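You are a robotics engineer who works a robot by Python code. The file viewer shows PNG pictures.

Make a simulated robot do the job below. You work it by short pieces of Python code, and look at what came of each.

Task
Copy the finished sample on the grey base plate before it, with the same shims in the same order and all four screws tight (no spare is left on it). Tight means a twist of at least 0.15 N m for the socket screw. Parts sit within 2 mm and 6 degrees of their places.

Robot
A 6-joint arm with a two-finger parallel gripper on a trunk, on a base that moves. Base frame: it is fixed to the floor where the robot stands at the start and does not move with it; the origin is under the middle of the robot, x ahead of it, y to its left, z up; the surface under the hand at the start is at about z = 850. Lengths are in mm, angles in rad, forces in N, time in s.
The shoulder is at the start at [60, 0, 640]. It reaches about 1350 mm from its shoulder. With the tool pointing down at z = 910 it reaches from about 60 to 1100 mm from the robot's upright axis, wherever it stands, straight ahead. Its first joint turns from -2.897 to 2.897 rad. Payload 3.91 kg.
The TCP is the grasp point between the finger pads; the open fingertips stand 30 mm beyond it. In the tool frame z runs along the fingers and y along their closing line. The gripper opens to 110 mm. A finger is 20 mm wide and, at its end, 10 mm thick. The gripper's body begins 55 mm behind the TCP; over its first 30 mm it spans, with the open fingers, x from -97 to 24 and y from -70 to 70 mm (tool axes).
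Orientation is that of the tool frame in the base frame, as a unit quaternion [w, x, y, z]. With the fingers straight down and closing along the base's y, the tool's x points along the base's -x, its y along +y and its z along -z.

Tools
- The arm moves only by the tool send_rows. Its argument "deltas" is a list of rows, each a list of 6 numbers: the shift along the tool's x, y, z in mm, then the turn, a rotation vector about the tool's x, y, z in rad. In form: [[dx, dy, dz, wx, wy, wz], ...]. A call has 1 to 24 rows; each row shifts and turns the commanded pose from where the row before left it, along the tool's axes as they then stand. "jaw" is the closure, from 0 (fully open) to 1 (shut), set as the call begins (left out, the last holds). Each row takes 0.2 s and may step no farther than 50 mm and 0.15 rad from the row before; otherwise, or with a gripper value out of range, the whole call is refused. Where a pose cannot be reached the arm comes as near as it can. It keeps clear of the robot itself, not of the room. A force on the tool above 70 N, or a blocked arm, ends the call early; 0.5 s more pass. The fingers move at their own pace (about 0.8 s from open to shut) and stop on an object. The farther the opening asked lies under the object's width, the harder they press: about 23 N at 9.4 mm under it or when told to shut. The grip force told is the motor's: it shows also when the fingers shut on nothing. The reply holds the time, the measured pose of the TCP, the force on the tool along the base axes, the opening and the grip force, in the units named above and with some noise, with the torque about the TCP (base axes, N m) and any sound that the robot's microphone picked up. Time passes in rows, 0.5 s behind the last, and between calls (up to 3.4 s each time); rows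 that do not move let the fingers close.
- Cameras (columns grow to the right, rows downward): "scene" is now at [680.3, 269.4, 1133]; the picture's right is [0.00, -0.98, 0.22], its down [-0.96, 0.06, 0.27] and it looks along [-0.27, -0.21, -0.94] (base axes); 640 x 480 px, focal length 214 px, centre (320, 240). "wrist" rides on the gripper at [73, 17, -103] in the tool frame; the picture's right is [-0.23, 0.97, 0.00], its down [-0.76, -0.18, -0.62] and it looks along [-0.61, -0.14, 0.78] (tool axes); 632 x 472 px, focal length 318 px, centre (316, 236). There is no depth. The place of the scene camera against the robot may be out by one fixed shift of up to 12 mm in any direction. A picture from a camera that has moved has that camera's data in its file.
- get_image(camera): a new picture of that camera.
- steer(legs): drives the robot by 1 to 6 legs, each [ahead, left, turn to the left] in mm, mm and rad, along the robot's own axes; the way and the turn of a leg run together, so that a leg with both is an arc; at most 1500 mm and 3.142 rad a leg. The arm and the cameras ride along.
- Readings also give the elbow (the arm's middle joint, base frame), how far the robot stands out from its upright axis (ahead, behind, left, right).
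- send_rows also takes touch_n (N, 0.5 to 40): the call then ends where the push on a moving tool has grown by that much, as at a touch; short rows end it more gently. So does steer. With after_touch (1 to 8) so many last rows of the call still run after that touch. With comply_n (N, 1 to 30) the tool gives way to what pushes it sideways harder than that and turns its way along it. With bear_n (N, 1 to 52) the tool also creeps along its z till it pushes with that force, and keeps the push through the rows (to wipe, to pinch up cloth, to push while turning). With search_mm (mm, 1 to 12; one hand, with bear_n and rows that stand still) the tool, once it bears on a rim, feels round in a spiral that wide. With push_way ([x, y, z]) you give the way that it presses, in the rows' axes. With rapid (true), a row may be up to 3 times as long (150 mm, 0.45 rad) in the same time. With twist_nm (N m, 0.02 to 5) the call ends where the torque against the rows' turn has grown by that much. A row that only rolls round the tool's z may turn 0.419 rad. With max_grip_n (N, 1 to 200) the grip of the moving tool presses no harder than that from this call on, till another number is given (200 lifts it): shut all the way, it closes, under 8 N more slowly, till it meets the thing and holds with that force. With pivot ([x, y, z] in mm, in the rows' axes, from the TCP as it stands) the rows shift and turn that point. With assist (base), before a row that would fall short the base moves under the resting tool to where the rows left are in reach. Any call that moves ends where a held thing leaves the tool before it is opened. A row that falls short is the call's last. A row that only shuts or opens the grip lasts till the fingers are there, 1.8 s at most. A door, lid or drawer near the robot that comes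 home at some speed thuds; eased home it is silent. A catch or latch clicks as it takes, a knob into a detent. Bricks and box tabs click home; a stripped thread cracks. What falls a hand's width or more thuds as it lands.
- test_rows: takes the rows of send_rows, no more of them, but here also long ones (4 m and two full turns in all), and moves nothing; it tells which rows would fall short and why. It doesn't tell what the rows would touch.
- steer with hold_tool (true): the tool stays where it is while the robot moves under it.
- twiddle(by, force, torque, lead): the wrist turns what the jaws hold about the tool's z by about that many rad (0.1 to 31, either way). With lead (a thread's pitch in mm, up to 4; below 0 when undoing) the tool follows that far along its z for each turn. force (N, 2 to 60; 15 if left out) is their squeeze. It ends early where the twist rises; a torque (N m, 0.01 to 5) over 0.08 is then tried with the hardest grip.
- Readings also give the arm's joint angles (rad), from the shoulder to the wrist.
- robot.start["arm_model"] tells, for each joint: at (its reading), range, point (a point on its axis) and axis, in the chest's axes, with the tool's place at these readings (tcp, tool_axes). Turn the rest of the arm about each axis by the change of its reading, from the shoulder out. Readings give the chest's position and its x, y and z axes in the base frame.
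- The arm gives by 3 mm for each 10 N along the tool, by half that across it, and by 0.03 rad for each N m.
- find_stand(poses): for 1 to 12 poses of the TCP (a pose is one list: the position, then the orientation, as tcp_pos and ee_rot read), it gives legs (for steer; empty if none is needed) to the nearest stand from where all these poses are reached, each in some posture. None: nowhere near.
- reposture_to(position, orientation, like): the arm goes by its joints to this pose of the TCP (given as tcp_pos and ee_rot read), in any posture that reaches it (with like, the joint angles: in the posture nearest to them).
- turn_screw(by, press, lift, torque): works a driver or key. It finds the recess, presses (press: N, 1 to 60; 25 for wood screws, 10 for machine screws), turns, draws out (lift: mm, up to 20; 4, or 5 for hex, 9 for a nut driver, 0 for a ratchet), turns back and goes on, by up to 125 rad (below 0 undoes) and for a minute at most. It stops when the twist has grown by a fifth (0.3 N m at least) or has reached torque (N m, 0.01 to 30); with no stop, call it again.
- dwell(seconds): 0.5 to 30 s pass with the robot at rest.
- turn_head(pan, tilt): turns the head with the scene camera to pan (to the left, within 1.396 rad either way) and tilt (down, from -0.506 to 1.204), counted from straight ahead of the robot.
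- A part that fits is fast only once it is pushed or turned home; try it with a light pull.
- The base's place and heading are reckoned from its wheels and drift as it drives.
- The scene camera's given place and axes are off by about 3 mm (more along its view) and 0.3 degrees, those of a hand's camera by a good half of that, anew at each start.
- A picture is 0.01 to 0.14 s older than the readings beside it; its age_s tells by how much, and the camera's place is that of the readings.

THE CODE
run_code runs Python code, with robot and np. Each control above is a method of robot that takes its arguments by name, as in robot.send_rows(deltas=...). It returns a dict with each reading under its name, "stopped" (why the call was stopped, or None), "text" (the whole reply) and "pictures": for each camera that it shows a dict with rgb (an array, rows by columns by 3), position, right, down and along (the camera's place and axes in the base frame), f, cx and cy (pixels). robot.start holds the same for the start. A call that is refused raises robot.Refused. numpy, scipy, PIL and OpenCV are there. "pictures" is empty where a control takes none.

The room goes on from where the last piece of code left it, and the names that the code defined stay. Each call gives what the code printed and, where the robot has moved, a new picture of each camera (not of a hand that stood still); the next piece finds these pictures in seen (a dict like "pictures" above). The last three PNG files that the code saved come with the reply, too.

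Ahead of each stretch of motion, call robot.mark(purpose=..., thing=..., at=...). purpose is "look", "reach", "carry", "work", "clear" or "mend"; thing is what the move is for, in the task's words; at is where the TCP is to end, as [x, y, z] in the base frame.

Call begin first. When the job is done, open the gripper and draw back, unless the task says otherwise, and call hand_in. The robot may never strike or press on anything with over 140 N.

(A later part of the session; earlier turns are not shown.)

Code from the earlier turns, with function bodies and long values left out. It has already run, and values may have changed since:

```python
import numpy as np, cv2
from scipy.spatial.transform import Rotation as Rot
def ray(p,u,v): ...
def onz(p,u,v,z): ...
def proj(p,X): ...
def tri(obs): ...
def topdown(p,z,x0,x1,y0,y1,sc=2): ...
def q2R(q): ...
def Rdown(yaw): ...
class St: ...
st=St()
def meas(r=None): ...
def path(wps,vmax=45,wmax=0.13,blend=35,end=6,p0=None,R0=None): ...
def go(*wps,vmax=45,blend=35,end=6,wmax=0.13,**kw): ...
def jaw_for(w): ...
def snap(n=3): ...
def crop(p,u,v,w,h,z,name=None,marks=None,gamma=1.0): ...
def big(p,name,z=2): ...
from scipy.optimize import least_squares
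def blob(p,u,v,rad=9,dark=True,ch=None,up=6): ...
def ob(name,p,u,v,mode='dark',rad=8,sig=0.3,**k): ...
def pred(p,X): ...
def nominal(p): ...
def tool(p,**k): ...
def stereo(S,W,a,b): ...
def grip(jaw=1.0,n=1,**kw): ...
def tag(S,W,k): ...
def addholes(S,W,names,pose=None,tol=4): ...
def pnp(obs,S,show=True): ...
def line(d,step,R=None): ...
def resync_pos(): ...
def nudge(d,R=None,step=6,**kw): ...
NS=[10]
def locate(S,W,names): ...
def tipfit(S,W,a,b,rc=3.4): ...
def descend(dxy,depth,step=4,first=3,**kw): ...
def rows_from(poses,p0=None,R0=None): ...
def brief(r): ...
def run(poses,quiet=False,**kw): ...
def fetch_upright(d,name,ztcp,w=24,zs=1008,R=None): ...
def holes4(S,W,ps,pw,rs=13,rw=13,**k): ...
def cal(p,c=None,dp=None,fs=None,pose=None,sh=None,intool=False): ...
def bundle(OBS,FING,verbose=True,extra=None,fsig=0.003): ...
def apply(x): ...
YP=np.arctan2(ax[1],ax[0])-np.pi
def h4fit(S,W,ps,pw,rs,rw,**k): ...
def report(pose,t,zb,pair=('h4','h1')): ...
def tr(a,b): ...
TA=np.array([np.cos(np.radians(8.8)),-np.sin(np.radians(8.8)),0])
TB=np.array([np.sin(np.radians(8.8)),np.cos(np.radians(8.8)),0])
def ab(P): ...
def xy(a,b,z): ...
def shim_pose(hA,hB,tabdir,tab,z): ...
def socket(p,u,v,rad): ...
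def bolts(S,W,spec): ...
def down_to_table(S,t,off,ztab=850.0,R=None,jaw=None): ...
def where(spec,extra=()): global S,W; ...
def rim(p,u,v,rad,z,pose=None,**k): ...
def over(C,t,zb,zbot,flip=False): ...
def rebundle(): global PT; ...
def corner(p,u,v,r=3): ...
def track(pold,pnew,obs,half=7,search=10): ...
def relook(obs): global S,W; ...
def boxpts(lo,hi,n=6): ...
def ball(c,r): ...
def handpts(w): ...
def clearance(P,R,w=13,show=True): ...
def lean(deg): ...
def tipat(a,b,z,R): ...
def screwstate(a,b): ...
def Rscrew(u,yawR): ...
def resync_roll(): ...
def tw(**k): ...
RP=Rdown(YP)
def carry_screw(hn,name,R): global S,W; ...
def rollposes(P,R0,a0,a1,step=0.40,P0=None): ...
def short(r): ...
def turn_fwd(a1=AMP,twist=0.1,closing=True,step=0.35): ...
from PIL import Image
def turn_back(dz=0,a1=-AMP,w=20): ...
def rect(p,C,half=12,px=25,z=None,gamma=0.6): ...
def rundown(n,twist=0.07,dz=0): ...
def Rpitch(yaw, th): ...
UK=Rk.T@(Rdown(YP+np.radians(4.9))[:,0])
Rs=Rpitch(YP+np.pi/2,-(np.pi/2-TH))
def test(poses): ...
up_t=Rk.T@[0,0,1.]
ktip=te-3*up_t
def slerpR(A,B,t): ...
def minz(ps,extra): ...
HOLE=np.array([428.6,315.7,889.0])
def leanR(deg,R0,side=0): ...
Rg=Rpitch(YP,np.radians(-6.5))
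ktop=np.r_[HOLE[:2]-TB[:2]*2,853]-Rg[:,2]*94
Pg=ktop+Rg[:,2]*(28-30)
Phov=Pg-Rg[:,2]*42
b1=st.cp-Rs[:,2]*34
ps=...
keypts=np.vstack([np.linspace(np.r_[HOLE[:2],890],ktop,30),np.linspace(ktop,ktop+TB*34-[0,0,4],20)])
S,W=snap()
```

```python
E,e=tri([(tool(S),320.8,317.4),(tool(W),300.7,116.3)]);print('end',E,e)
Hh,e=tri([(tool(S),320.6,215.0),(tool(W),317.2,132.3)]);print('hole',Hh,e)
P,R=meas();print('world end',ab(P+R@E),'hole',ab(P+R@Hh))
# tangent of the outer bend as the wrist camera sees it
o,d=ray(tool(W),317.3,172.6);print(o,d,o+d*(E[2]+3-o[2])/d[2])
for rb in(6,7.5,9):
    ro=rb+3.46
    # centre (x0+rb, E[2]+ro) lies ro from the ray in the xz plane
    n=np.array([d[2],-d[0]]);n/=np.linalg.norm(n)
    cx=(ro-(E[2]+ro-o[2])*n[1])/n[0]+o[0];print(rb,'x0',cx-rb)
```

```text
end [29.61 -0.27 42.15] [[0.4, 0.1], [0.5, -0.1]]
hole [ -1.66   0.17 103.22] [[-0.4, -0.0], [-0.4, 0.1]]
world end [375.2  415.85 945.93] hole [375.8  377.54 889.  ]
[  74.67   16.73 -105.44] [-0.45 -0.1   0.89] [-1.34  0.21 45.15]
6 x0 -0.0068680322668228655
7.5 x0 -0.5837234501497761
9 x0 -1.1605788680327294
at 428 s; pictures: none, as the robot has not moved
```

```python
Sx=[l for l in st.log if abs(l['scene']['tcp'][2]-906.5)<0.2][-1]['scene']
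o,d=ray(tool(Sx),173.5,256.3);s=((ktip-o)@up_t)/(d@up_t);print('short end',o+d*s,(o+d*s-ktip)@UK)
s=((ktip-96*UK-o)@UK)/(d@UK);print(o+d*s)
dt=np.array([-0.4,-0.2,42.15-2.0]);dw=R@dt+(P-st.cp)*0.5
run([(st.cp+dw*k,st.cR.copy()) for k in np.linspace(0,1,8)[1:]],touch_n=4)
grip(1.0)
KEY_GRIP=meas()
robot.mark(purpose="carry",thing="hex key, as a hook for the red shim",at=[float(x) for x in tipat(801,-94,862,leanR(10.5,RP))])
run(line(-st.cR[:,2]*48,6),touch_n=6)
S,W=snap();NS[0]+=1;tag(S,W,NS[0])
crop(S,320,230,100,100,9,'a.png',gamma=0.7);crop(W,316,150,100,100,9,'b.png',gamma=0.8);
```

```text
short end [-27.38  32.87   7.97] -93.23084812324161
[-28.96  30.89   5.54]
t 430.5 tcp [429.8 323.5 951.7] yaw -98.61 zaxis [-0.0173, -0.1176, -0.9929] F [0.3, 0.8, 0.3] T [0.03, 0.03, 0.01] w 26.4 g 0.0 stop: None
   err [-0.09 -0.7   0.81] [-0.0057, 0.0004, 0.0031]
t 431.0 tcp [430.  321.7 952.5] yaw -98.60 zaxis [-0.0147, -0.1206, -0.9926] F [0.3, 0.6, -1.3] T [-0.03, 0.02, -0.03] w 5.3 g 23.2 stop: None
   >> mean force: [0.21, -0.52, 0.01]
   err [ 0.11 -2.5   1.61] [-0.0087, -0.0022, 0.0033]
t 433.5 tcp [430.9 329.8 998.1] yaw -98.60 zaxis [-0.0147, -0.1206, -0.9926] F [0.0, 0.6, -0.6] T [0.02, 0.01, 0.01] w 5.3 g 22.8 stop: None
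   err [ 0.18  0.23 -0.48] [-0.0087, -0.0022, 0.0033]
crop a.png u0 270 v0 180 z 9
crop b.png u0 266 v0 100 z 9
at 434 s; pictures: scene, wrist, a.png, b.png
```

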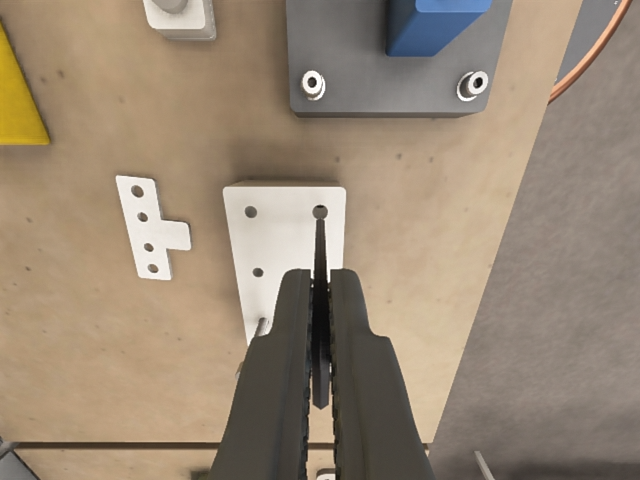

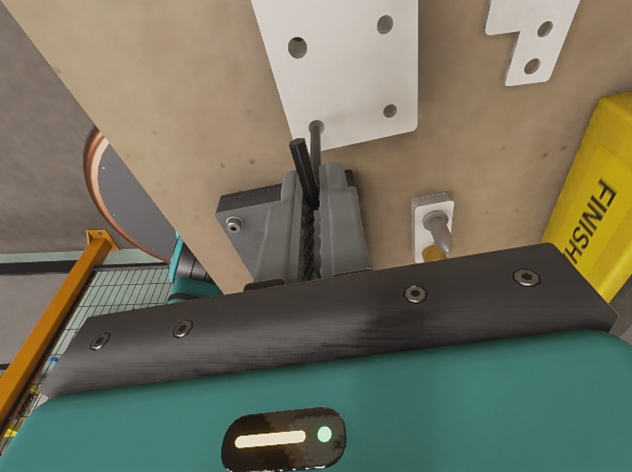

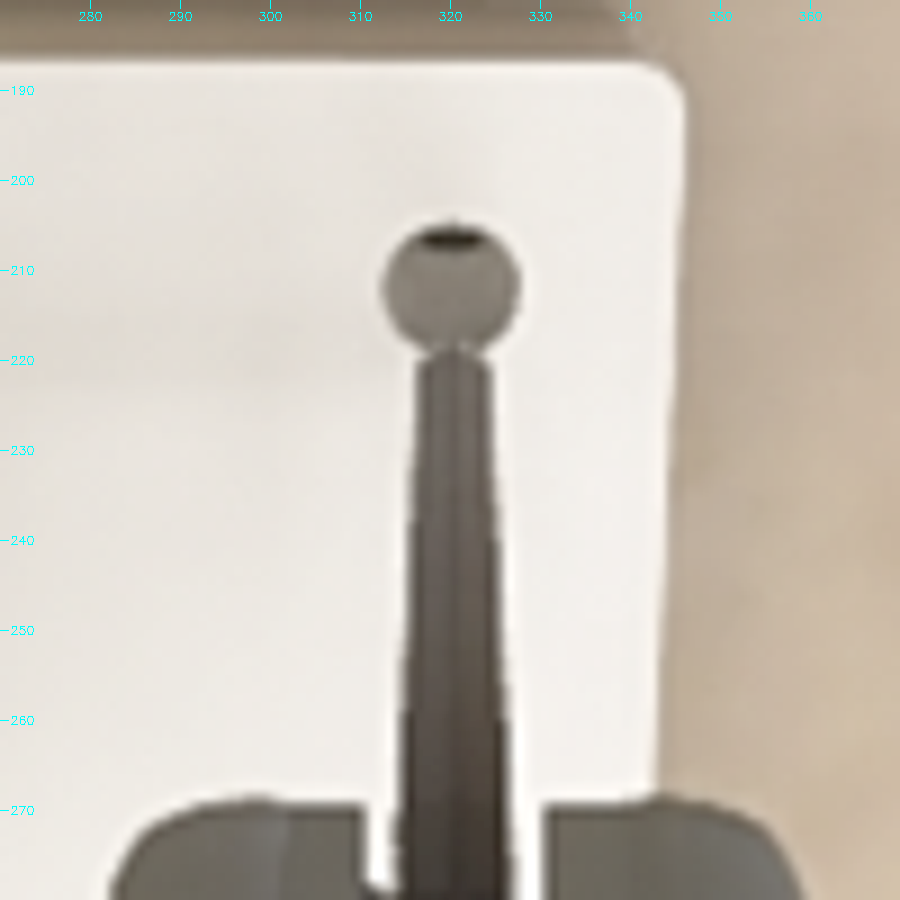

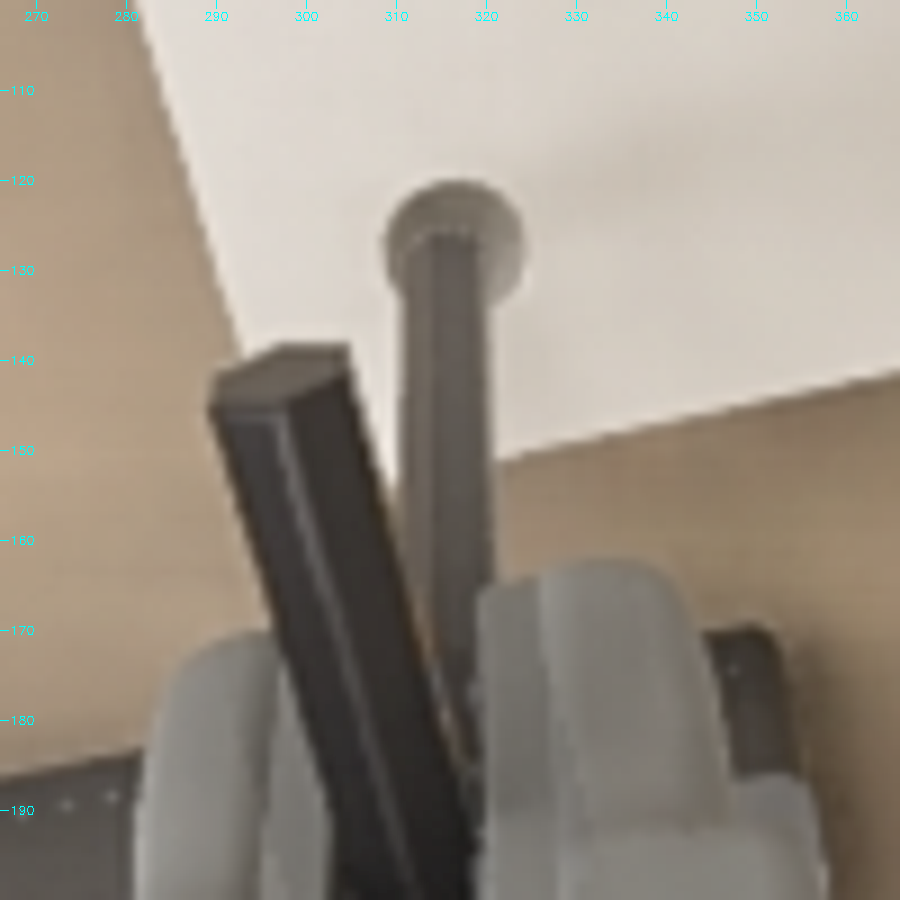

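```python
def keyfit(S,W,ts,tw_,es,ew,sg=1):
    def f(x):
        tp=x[:3];Rr=Rot.from_rotvec([x[3],x[4],0]).as_matrix()
        a=tp+Rr@[-3.46,0,0];b=tp+Rr@[3.46,0,0];e=tp+Rr@[sg*32.5,0,-x[5]]
        r=[proj(tool(S),a)-ts,proj(tool(W),b)-tw_]
        if es is not None:r.append(proj(tool(S),e)-es)
        if ew is not None:r.append(proj(tool(W),e)-ew)
        return np.r_[np.concatenate(r),(x[5]-93.2)*1.0]
    so=least_squares(f,[0,0,96,0,0,93.2]);print('tip',so.x[:3],'tilt deg',np.degrees(so.x[3:5]),'L',so.x[5],'res',so.fun);return so.x
kx=keyfit(S,W,(320.3,218.7),(313.5,126.0),(320.7,409),(296.5,145.7));tip=kx[:3].copy()
for i,l in enumerate(st.log):
    p=l['scene'];A=ab(p['tcp'])
    if A[0]>650: print(i,np.round(A),np.round(p['R'][:,2],2),np.round(p['R'][:,0],2))
```

```text
tip [ 1.8  -0.17 97.  ] tilt deg [0.12 1.51] L 92.90784058046073 res [ 0.48 -0.25  0.41 -0.27  0.21  0.11  0.21 -0.04 -0.29]
25 [ 749. -371.  932.] [ 0.  0. -1.] [ 1.   -0.04 -0.  ]
26 [ 741. -371.  906.] [-0.    0.01 -1.  ] [ 1.   -0.04 -0.  ]
35 [ 772. -239.  934.] [ 0.  0. -1.] [-0.25  0.97  0.  ]
36 [ 764. -240.  910.] [-0.  0. -1.] [-0.25  0.97  0.  ]
42 [791. -42. 968.] [ 0.17 -0.02 -0.98] [-0.16 -0.99 -0.  ]
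43 [788. -42. 957.] [ 0.17 -0.02 -0.98] [-0.16 -0.99 -0.01]
44 [784. -87. 953.] [ 0.17 -0.02 -0.98] [-0.16 -0.99 -0.01]
45 [ 777. -147.  955.] [ 0.18 -0.02 -0.98] [-0.16 -0.99 -0.01]
at 434 s; pictures: none, as the robot has not moved
```

```python
RL=leanR(10.5,RP)
Pred=tipat(800.9,-94,864,RL)
ps=path([([st.cp[0]+5,st.cp[1],1050],st.cR),(xy(470,-175,1050),RP),(xy(775,-175,1000),RL),(Pred+[0,0,14],RL),(Pred,RL)],vmax=48,blend=70)
print(len(ps),min([clearance(P,R,7,False) for P,R in ps],key=lambda m:m[1]))
print([np.round(ab(P+R@tip)).astype(int).tolist() for P,R in ps])
test(ps[:24])
```

```text
25 (('body', 'wall'), 30.6)
[[376, 383, 914], [379, 382, 938], [385, 352, 953], [392, 307, 953], [400, 262, 953], [407, 217, 953], [414, 172, 953], [421, 127, 953], [429, 82, 953], [436, 37, 953], [443, -8, 953], [450, -52, 953], [458, -97, 953], [471, -141, 952], [508, -168, 947], [556, -173, 940], [605, -173, 932], [653, -173, 925], [701, -173, 918], [750, -173, 911], [790, -158, 900], [798, -126, 889], [800, -102, 881], [801, -94, 870], [801, -94, 864]]
every row is in reach
at 434 s; pictures: scene, wrist
```

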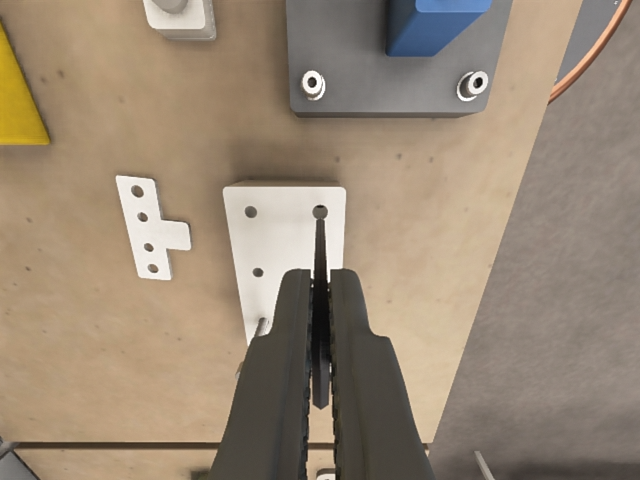

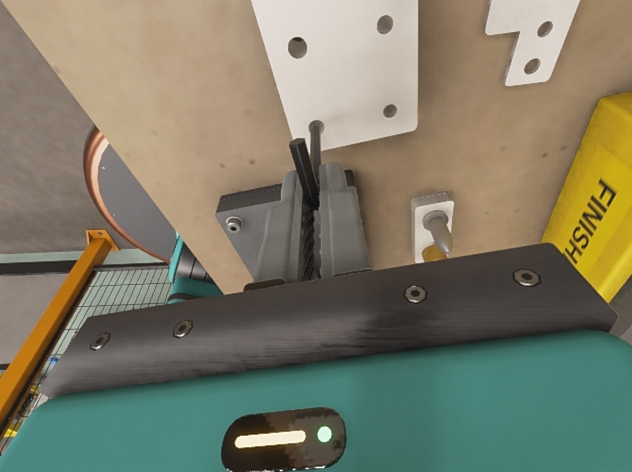

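```python
ps=path([([st.cp[0]+5,st.cp[1],1050],st.cR),(xy(475,-165,1050),RP),(xy(775,-165,1000),RL),(Pred+[0,0,14],RL),(Pred,RL)],vmax=49.5,blend=70)
print(len(ps),min([clearance(P,R,7,False) for P,R in ps],key=lambda m:m[1]))
run(ps)
S,W=snap();NS[0]+=1;tag(S,W,NS[0]);print(st.last['joint angles'],st.last['elbow'])
P,R=meas();T=P+R@tip;print(ab(T))
crop(S,320,220,100,100,9,'a.png',gamma=0.7,marks=[proj(cal(S),[T[0],T[1],852])]);crop(W,316,100,160,160,6,'b.png',gamma=0.8,marks=[proj(cal(W),[T[0],T[1],852])]);
```

```text
24 (('body', 'wall'), 30.6)
t 439.4 tcp [ 759.2 -214.5  964.4] yaw -98.21 zaxis [0.1828, -0.0287, -0.9827] F [-0.8, 0.1, 0.4] T [-0.02, 0.03, 0.03] w 5.3 g 22.8 stop: None
   err [-0.31  0.02  4.99] [-0.0026, -0.0025, 0.0097]
[0.305, 0.166, 0.0, 1.578, 0.028, 1.211, 1.403] [195.1, -43.8, 1215.8]
[800.84 -94.07 869.04]
crop a.png u0 270 v0 170 z 9
crop b.png u0 236 v0 20 z 6
at 439 s; pictures: scene, wrist, a.png, b.png
```

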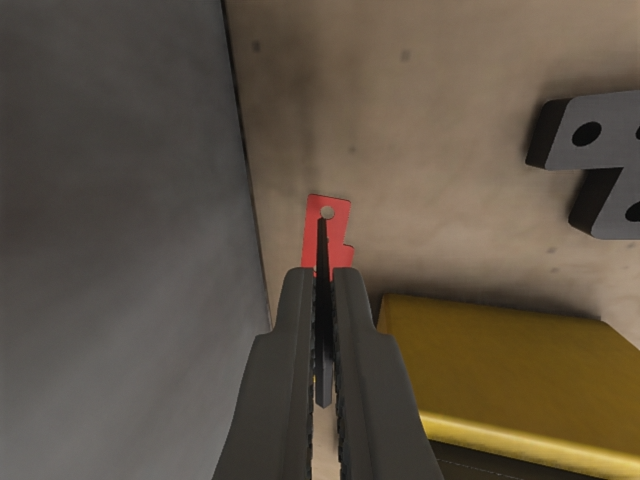

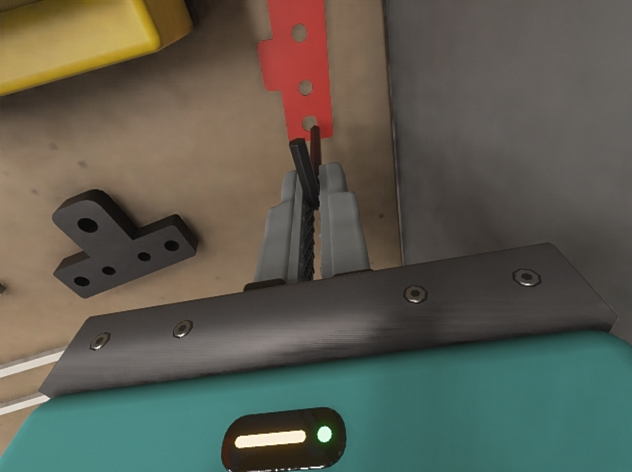

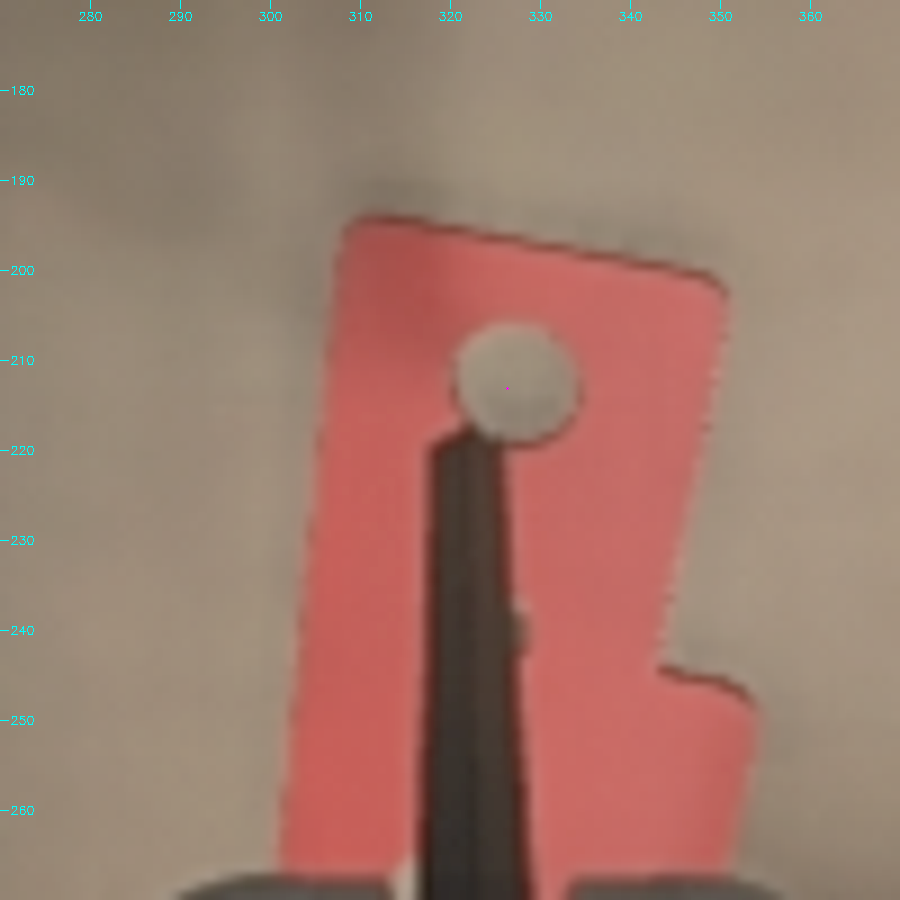

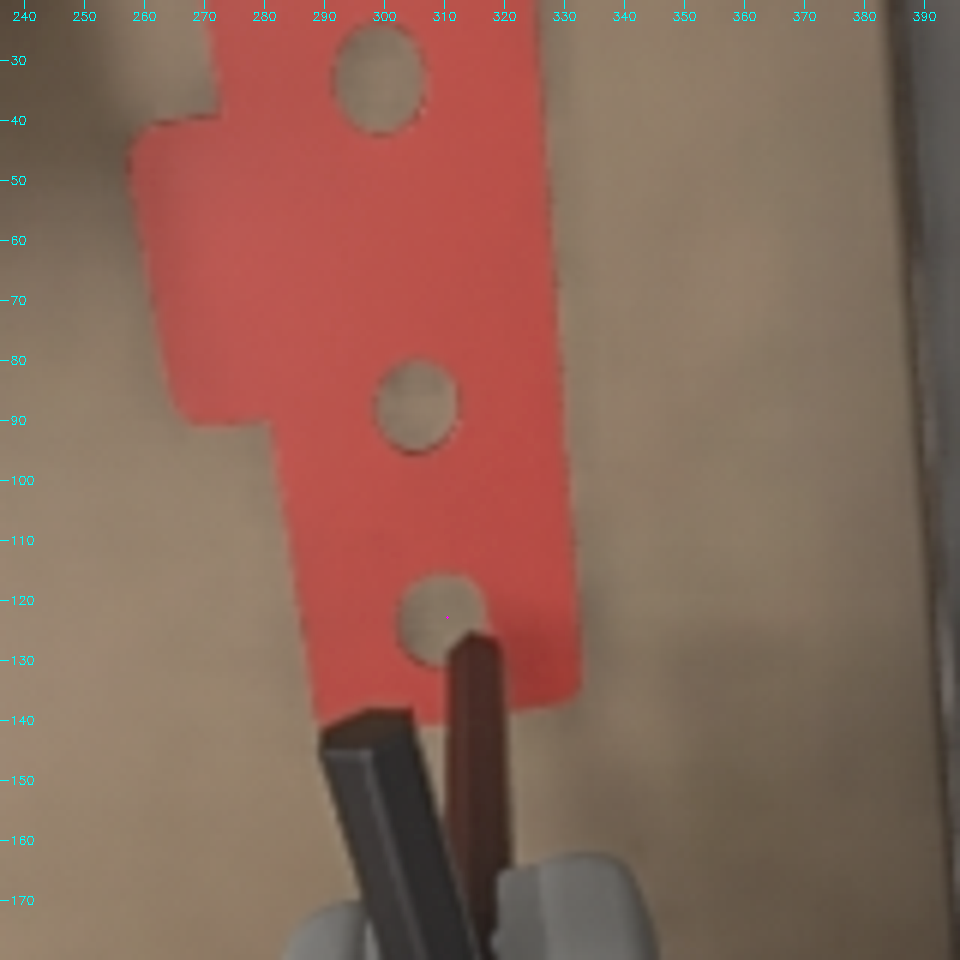

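```python
Hx,e=tri([(cal(S),327.6,212.5),(cal(W),309.4,123.2)]);print(ab(Hx),e)
e=Hx[:2]-T[:2];print(e)
robot.mark(purpose="reach",thing="red shim's end hole, with the key's tip",at=[float(x) for x in tipat(800.2,-94.2,850,RL)])
descend(e,22,step=2.5,first=3,touch_n=2)
P,R=meas();print(ab(P+R@tip))
S,W=snap();NS[0]+=1;tag(S,W,NS[0])
A=crop(S,322,222,60,60,10,gamma=0.7);B=crop(W,316,125,60,60,10,gamma=0.7);Image.fromarray(np.hstack([A,B])).save('a.png')
```

```text
[800.08 -94.27 851.1 ] [[0.0, 0.0], [0.0, -0.0]]
[-0.79 -0.08]
t 441.7 tcp [ 761.2 -214.2  946.6] yaw -98.21 zaxis [0.1856, -0.0289, -0.9822] F [0.1, -0.2, 0.6] T [0.0, -0.01, -0.02] w 5.3 g 22.7 stop: stopped in row 9: the force on the tool changed by as much as was asked; the commanded pose now lies on the row's line, as far along as the tool got
   err [0. 0. 0.] [-0.0028, -0.0053, 0.0097]
[803.04 -93.44 851.29]
crop None u0 292 v0 192 z 10
crop None u0 286 v0 95 z 10
at 442 s; pictures: scene, wrist, a.png
```

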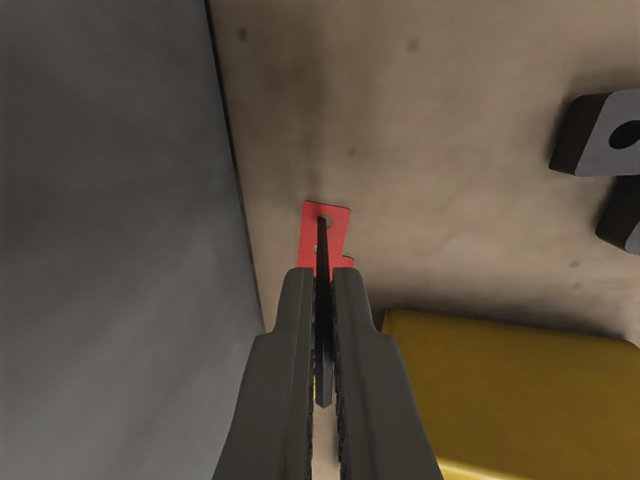

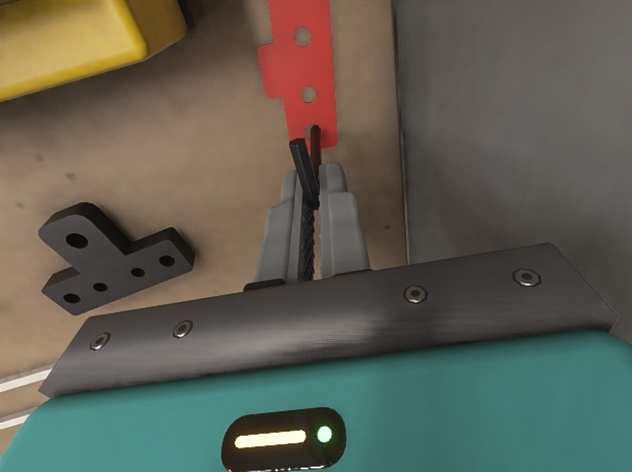

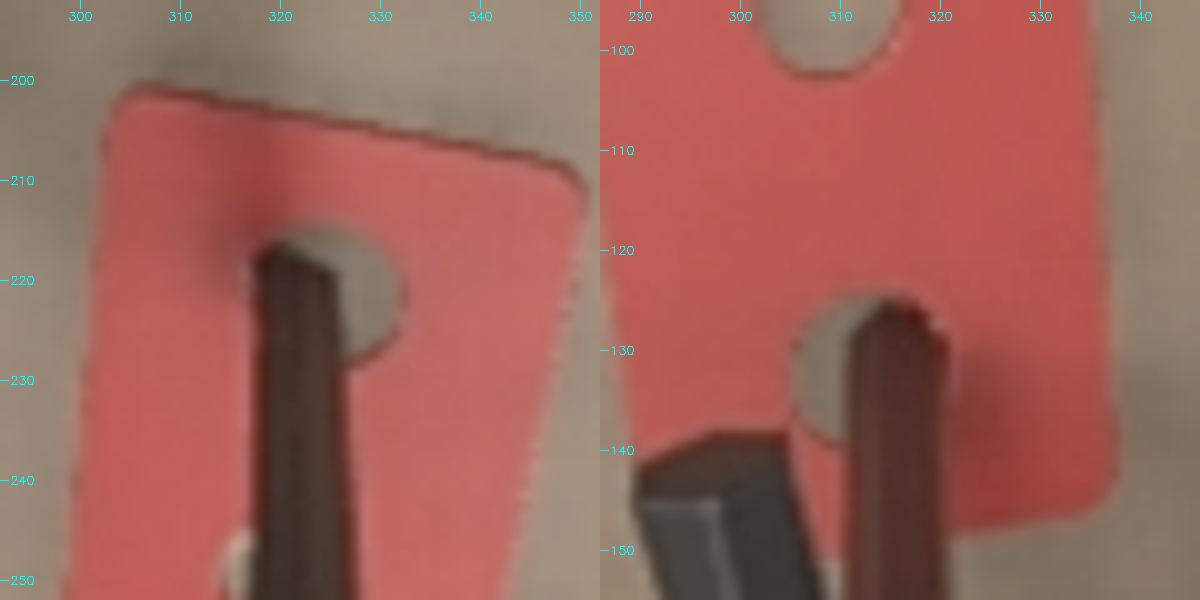

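```python
def drag(pts,bear=1.5):
    ps=[];cur=st.cp.copy()
    for da,db,n in pts:
        for k in range(n):
            cur=cur+(TA*da+TB*db)/n;ps.append((cur.copy(),st.cR.copy()))
    r=run(ps,bear_n=bear);P,R=meas();print('tip',ab(P+R@tip));return r
robot.mark(purpose="work",thing="red shim, dragged clear of the wall and the sample",at=[float(x) for x in tipat(785,-253,850,RL)])
drag([(-3.5,-0.5,2),(0,0,1),(-0.5,-4,2),(-5,-42,7)])
S,W=snap();NS[0]+=1;tag(S,W,NS[0])
A=crop(S,322,222,60,60,10,gamma=0.7);B=crop(W,316,125,60,60,10,gamma=0.7);Image.fromarray(np.hstack([A,B])).save('a.png')
```

```text
t 444.6 tcp [ 745.6 -258.   947.3] yaw -98.31 zaxis [0.1831, -0.026, -0.9827] F [0.1, 0.5, 1.5] T [0.06, -0.05, 0.04] w 5.3 g 22.6 stop: None
   err [0. 0. 0.] [0.0003, -0.0028, 0.0084]
tip [ 794.05 -138.88  851.94]
crop None u0 292 v0 192 z 10
crop None u0 286 v0 95 z 10
at 445 s; pictures: scene, wrist, a.png
```

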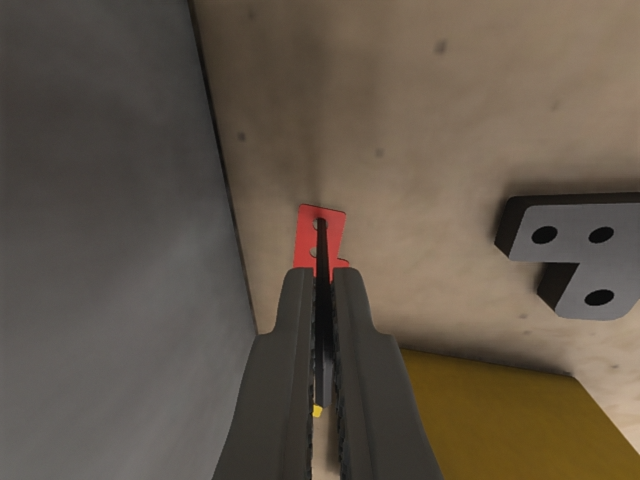

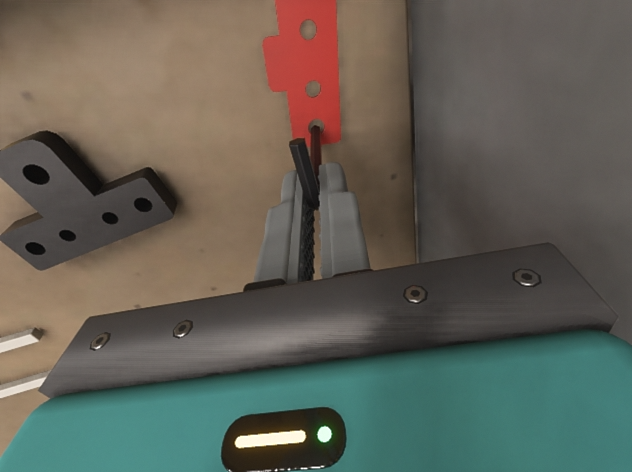

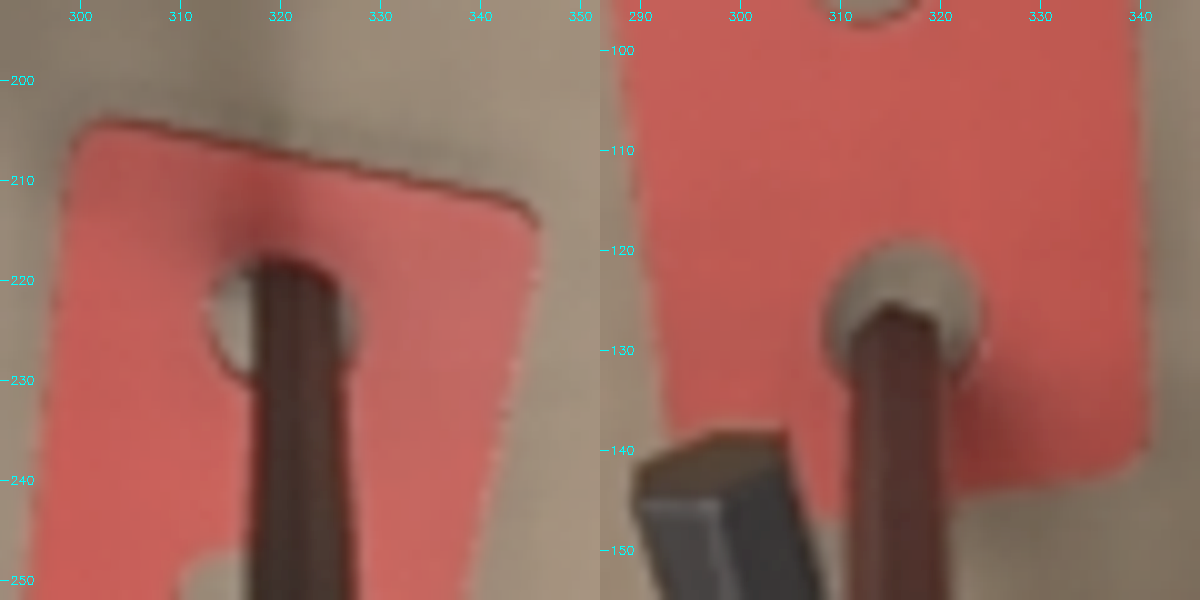

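```python
drag([(-8,-60,8),(-1,-52,7),(0,-3,1)])
S,W=snap();NS[0]+=1;tag(S,W,NS[0])
A=crop(S,322,222,60,60,10,gamma=0.7);B=crop(W,316,125,60,60,10,gamma=0.7);Image.fromarray(np.hstack([A,B])).save('a.png')
```

```text
t 448.4 tcp [ 720.  -371.   947.1] yaw -98.31 zaxis [0.1831, -0.026, -0.9827] F [-0.4, 1.2, 1.9] T [0.11, -0.05, 0.01] w 5.3 g 22.9 stop: None
   err [0. 0. 0.] [0.0003, -0.0028, 0.0084]
tip [ 786.04 -254.46  851.74]
crop None u0 292 v0 192 z 10
crop None u0 286 v0 95 z 10
at 448 s; pictures: scene, wrist, a.png
```

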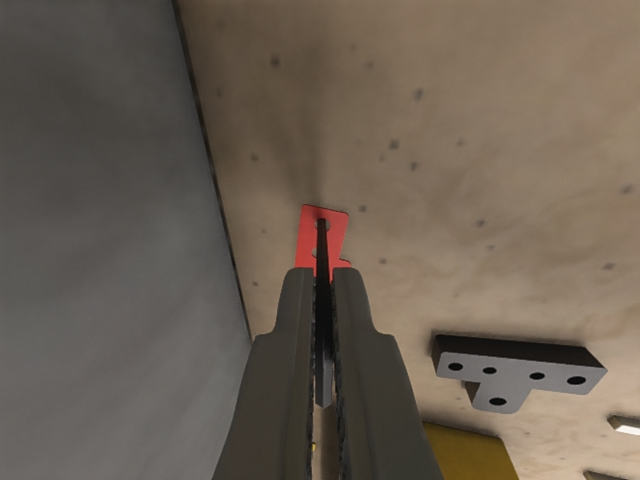

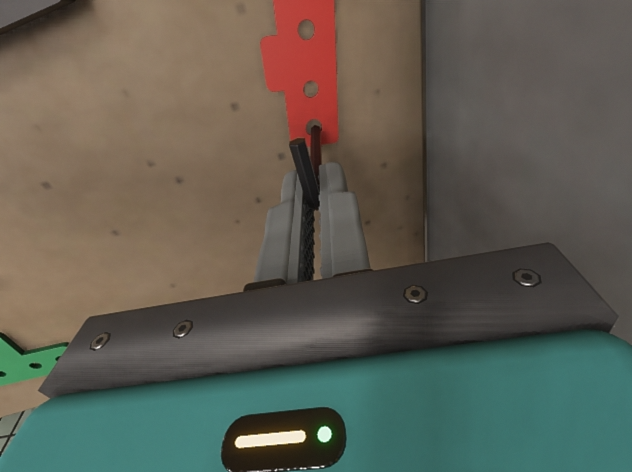

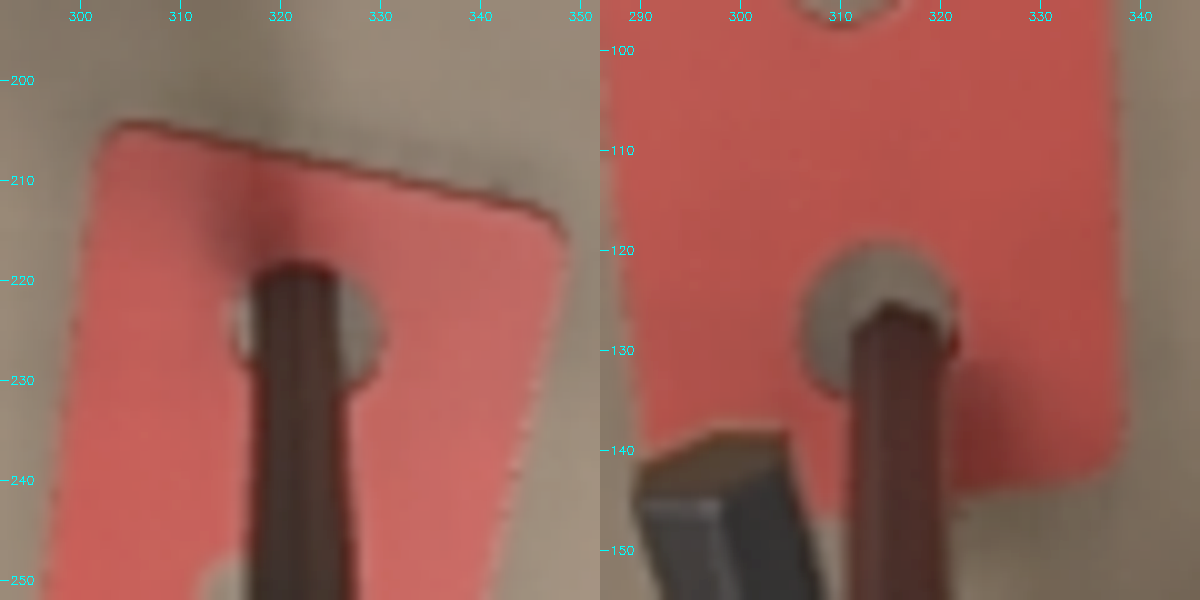

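```python
REDV=(S,W)
for uv in[(313.9,126.8),(310.7,89),(306.5,29)]:
    b=blob(W,*uv,rad=13,ch=[-1,1,0],dark=False);print(ab(onz(cal(W),b[0],b[1],852)))
print('wall',ab(onz(cal(W),423,20,849.5)),ab(onz(cal(W),427,230,849.5)),ab(onz(cal(S),176,0,849.5)),ab(onz(cal(S),247,320,849.5)))
robot.mark(purpose="reach",thing="yellow shim's end hole, with the key's tip",at=[float(x) for x in tipat(820.5,75,850,RL)])
ps=path([(st.cp-RL[:,2]*20+TB*1.5,RL),(tipat(819,-100,870,RL),RL),(tipat(820,-30,868,RL),RL)],vmax=40,blend=12)
print(len(ps),min([clearance(P,R,7,False) for P,R in ps],key=lambda m:m[1]))
run(ps)
S,W=snap();NS[0]+=1;tag(S,W,NS[0]);P,R=meas();print(ab(P+R@tip));big(S,'S.png');big(W,'W.png')
```

```text
[ 785.83 -253.56  852.  ]
[ 789.02 -229.38  852.  ]
[ 793.47 -199.84  852.  ]
wall [ 860.74 -211.17  849.5 ] [ 862.24 -366.69  849.5 ] [ 860.14 -364.94  849.5 ] [ 860.8  -141.38  849.5 ]
10 (('body', 'wall'), 11.5)
t 451.0 tcp [ 785.5 -154.2  960.5] yaw -98.21 zaxis [0.18, -0.0285, -0.9832] F [0.0, 0.4, -1.3] T [0.01, 0.01, -0.01] w 5.3 g 22.9 stop: None
   err [-2.68 -0.01 -2.91] [-0.0024, 0.0003, 0.0096]
[817.34 -30.48 865.09]
at 451 s; pictures: scene, wrist, S.png, W.png
```

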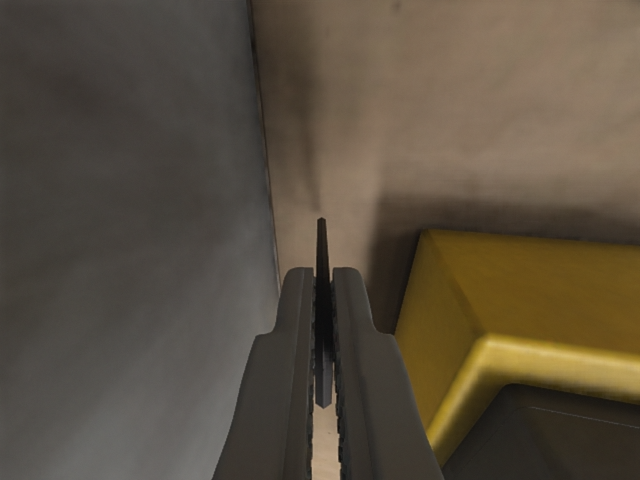

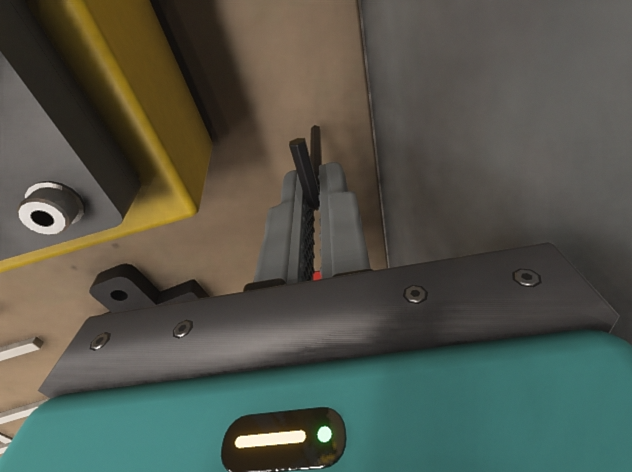

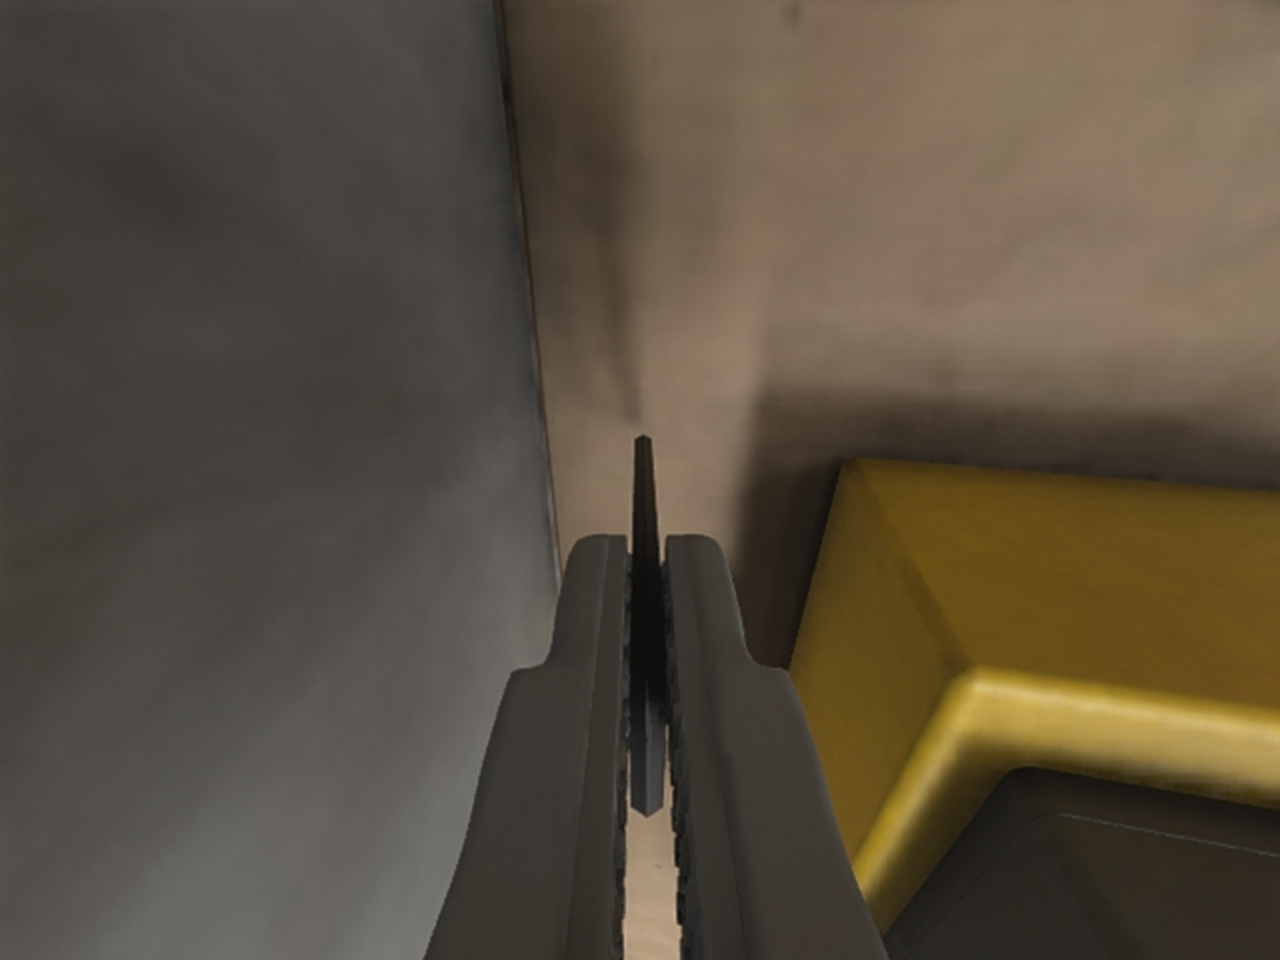

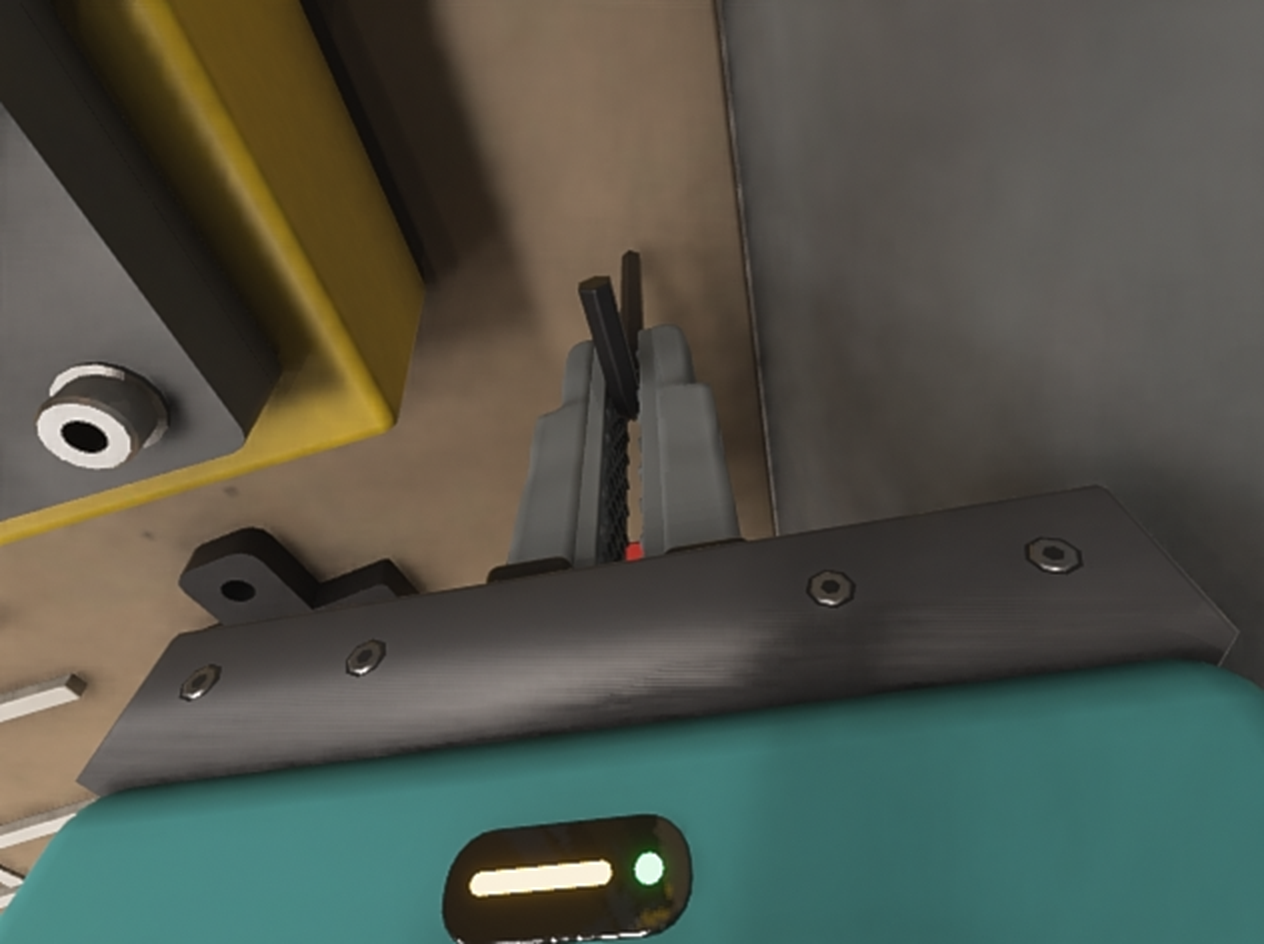

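```python
Pt=tipat(821.5,75,867,RL)
run(line(Pt-st.cp,5.2),touch_n=3)
S,W=snap();NS[0]+=1;tag(S,W,NS[0]);P,R=meas();T=P+R@tip;print(ab(T),clearance(P,R,7))
crop(S,320,220,100,100,9,'a.png',gamma=0.7,marks=[proj(cal(S),[T[0],T[1],853])]);crop(W,316,100,160,160,6,'b.png',gamma=0.8,marks=[proj(cal(W),[T[0],T[1],853])]);
```

```text
t 455.7 tcp [804.9 -49.7 959.7] yaw -98.30 zaxis [0.1829, -0.0288, -0.9827] F [-0.7, -0.4, 1.1] T [-0.02, 0.02, 0.02] w 5.3 g 22.6 stop: None
   err [-0.83  0.96 -2.71] [-0.0025, -0.0026, 0.0082]
[(('body', 'wall'), 10.9), (('body', 'armO'), 13.1), (('body', 'gold'), 14.6), (('wrist', 'wall'), 26.0)]
[820.81  75.77 864.34] (('body', 'wall'), 10.9)
crop a.png u0 270 v0 170 z 9
crop b.png u0 236 v0 20 z 6
at 456 s; pictures: scene, wrist, a.png, b.png
```

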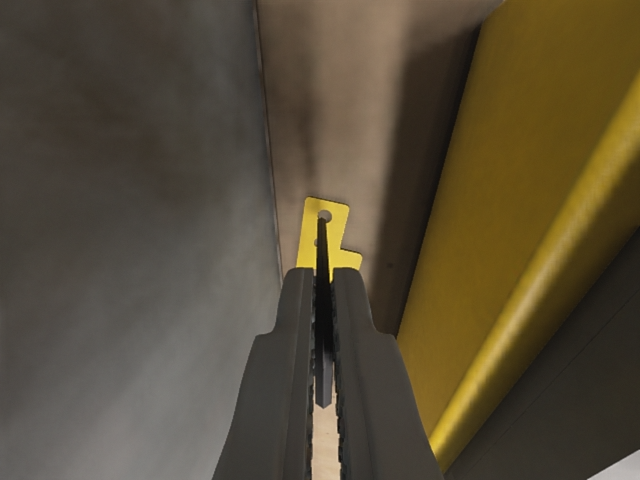

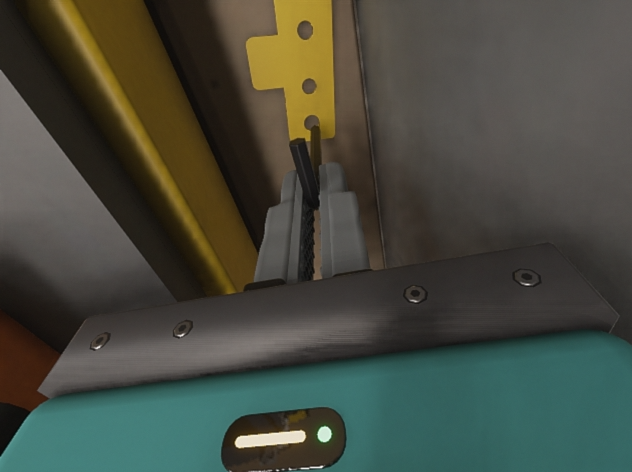

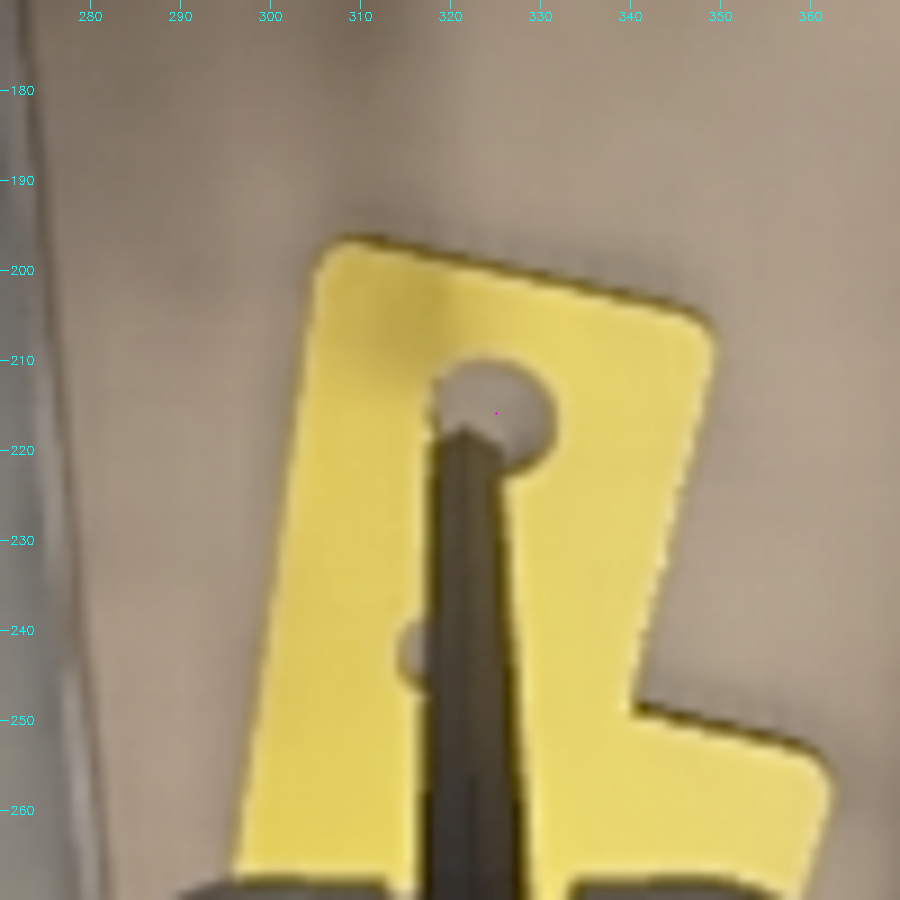

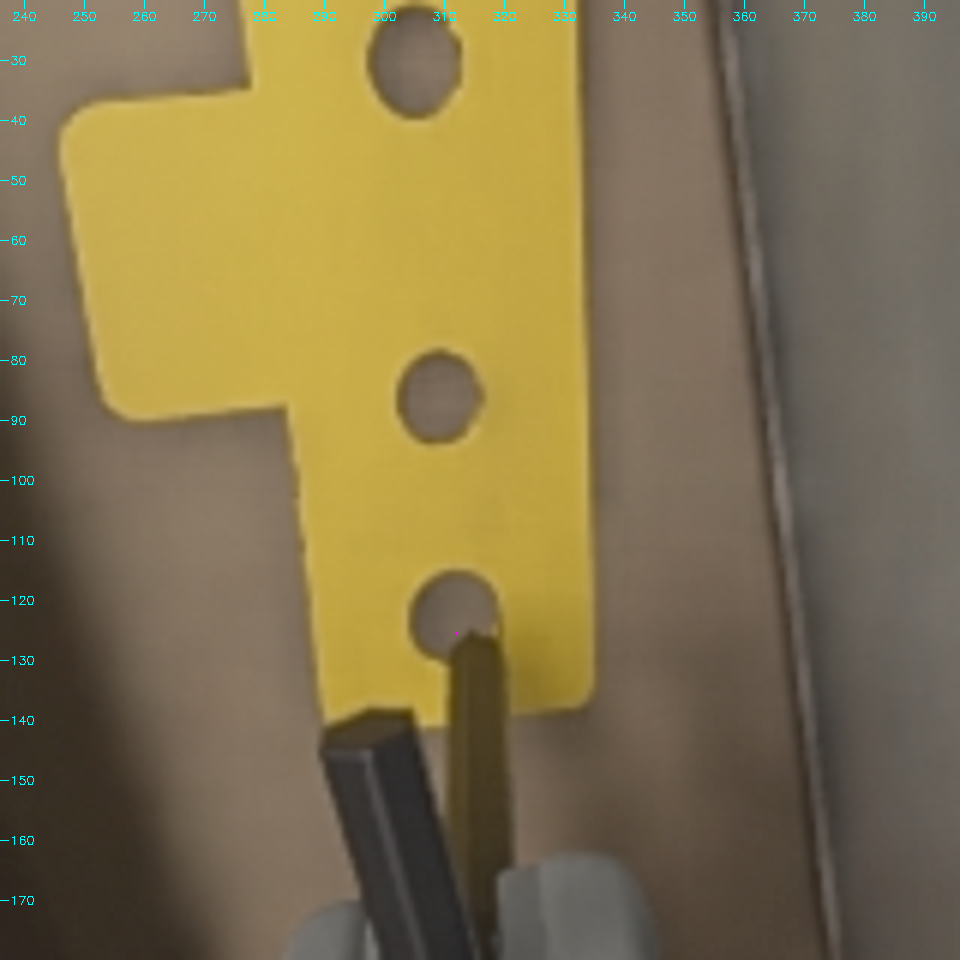

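```python
Hx,e=tri([(cal(S),325.0,216.4),(cal(W),311.8,122.4)]);print(ab(Hx),e)
e=Hx[:2]-T[:2];print(e)
descend(e*0.7+(P-st.cp)[:2]*0.7,20,step=2.5,first=3,touch_n=2)
P,R=meas();print(ab(P+R@tip))
S,W=snap();NS[0]+=1;tag(S,W,NS[0])
A=crop(S,322,222,60,60,10,gamma=0.7);B=crop(W,316,125,60,60,10,gamma=0.7);Image.fromarray(np.hstack([A,B])).save('a.png')
```

```text
[821.3   77.06 850.67] [[-0.0, -0.0], [-0.0, 0.0]]
[0.69 1.2 ]
t 457.7 tcp [804.3 -48.8 946.9] yaw -98.31 zaxis [0.1816, -0.0273, -0.983] F [-0.6, -0.4, 2.0] T [0.05, -0.02, 0.0] w 5.3 g 23.0 stop: stopped in row 8: the force on the tool changed by as much as was asked; the commanded pose now lies on the row's line, as far along as the tool got
   err [0. 0. 0.] [-0.001, -0.0013, 0.0083]
[819.93  76.69 851.51]
crop None u0 292 v0 192 z 10
crop None u0 286 v0 95 z 10
at 458 s; pictures: scene, wrist, a.png
```

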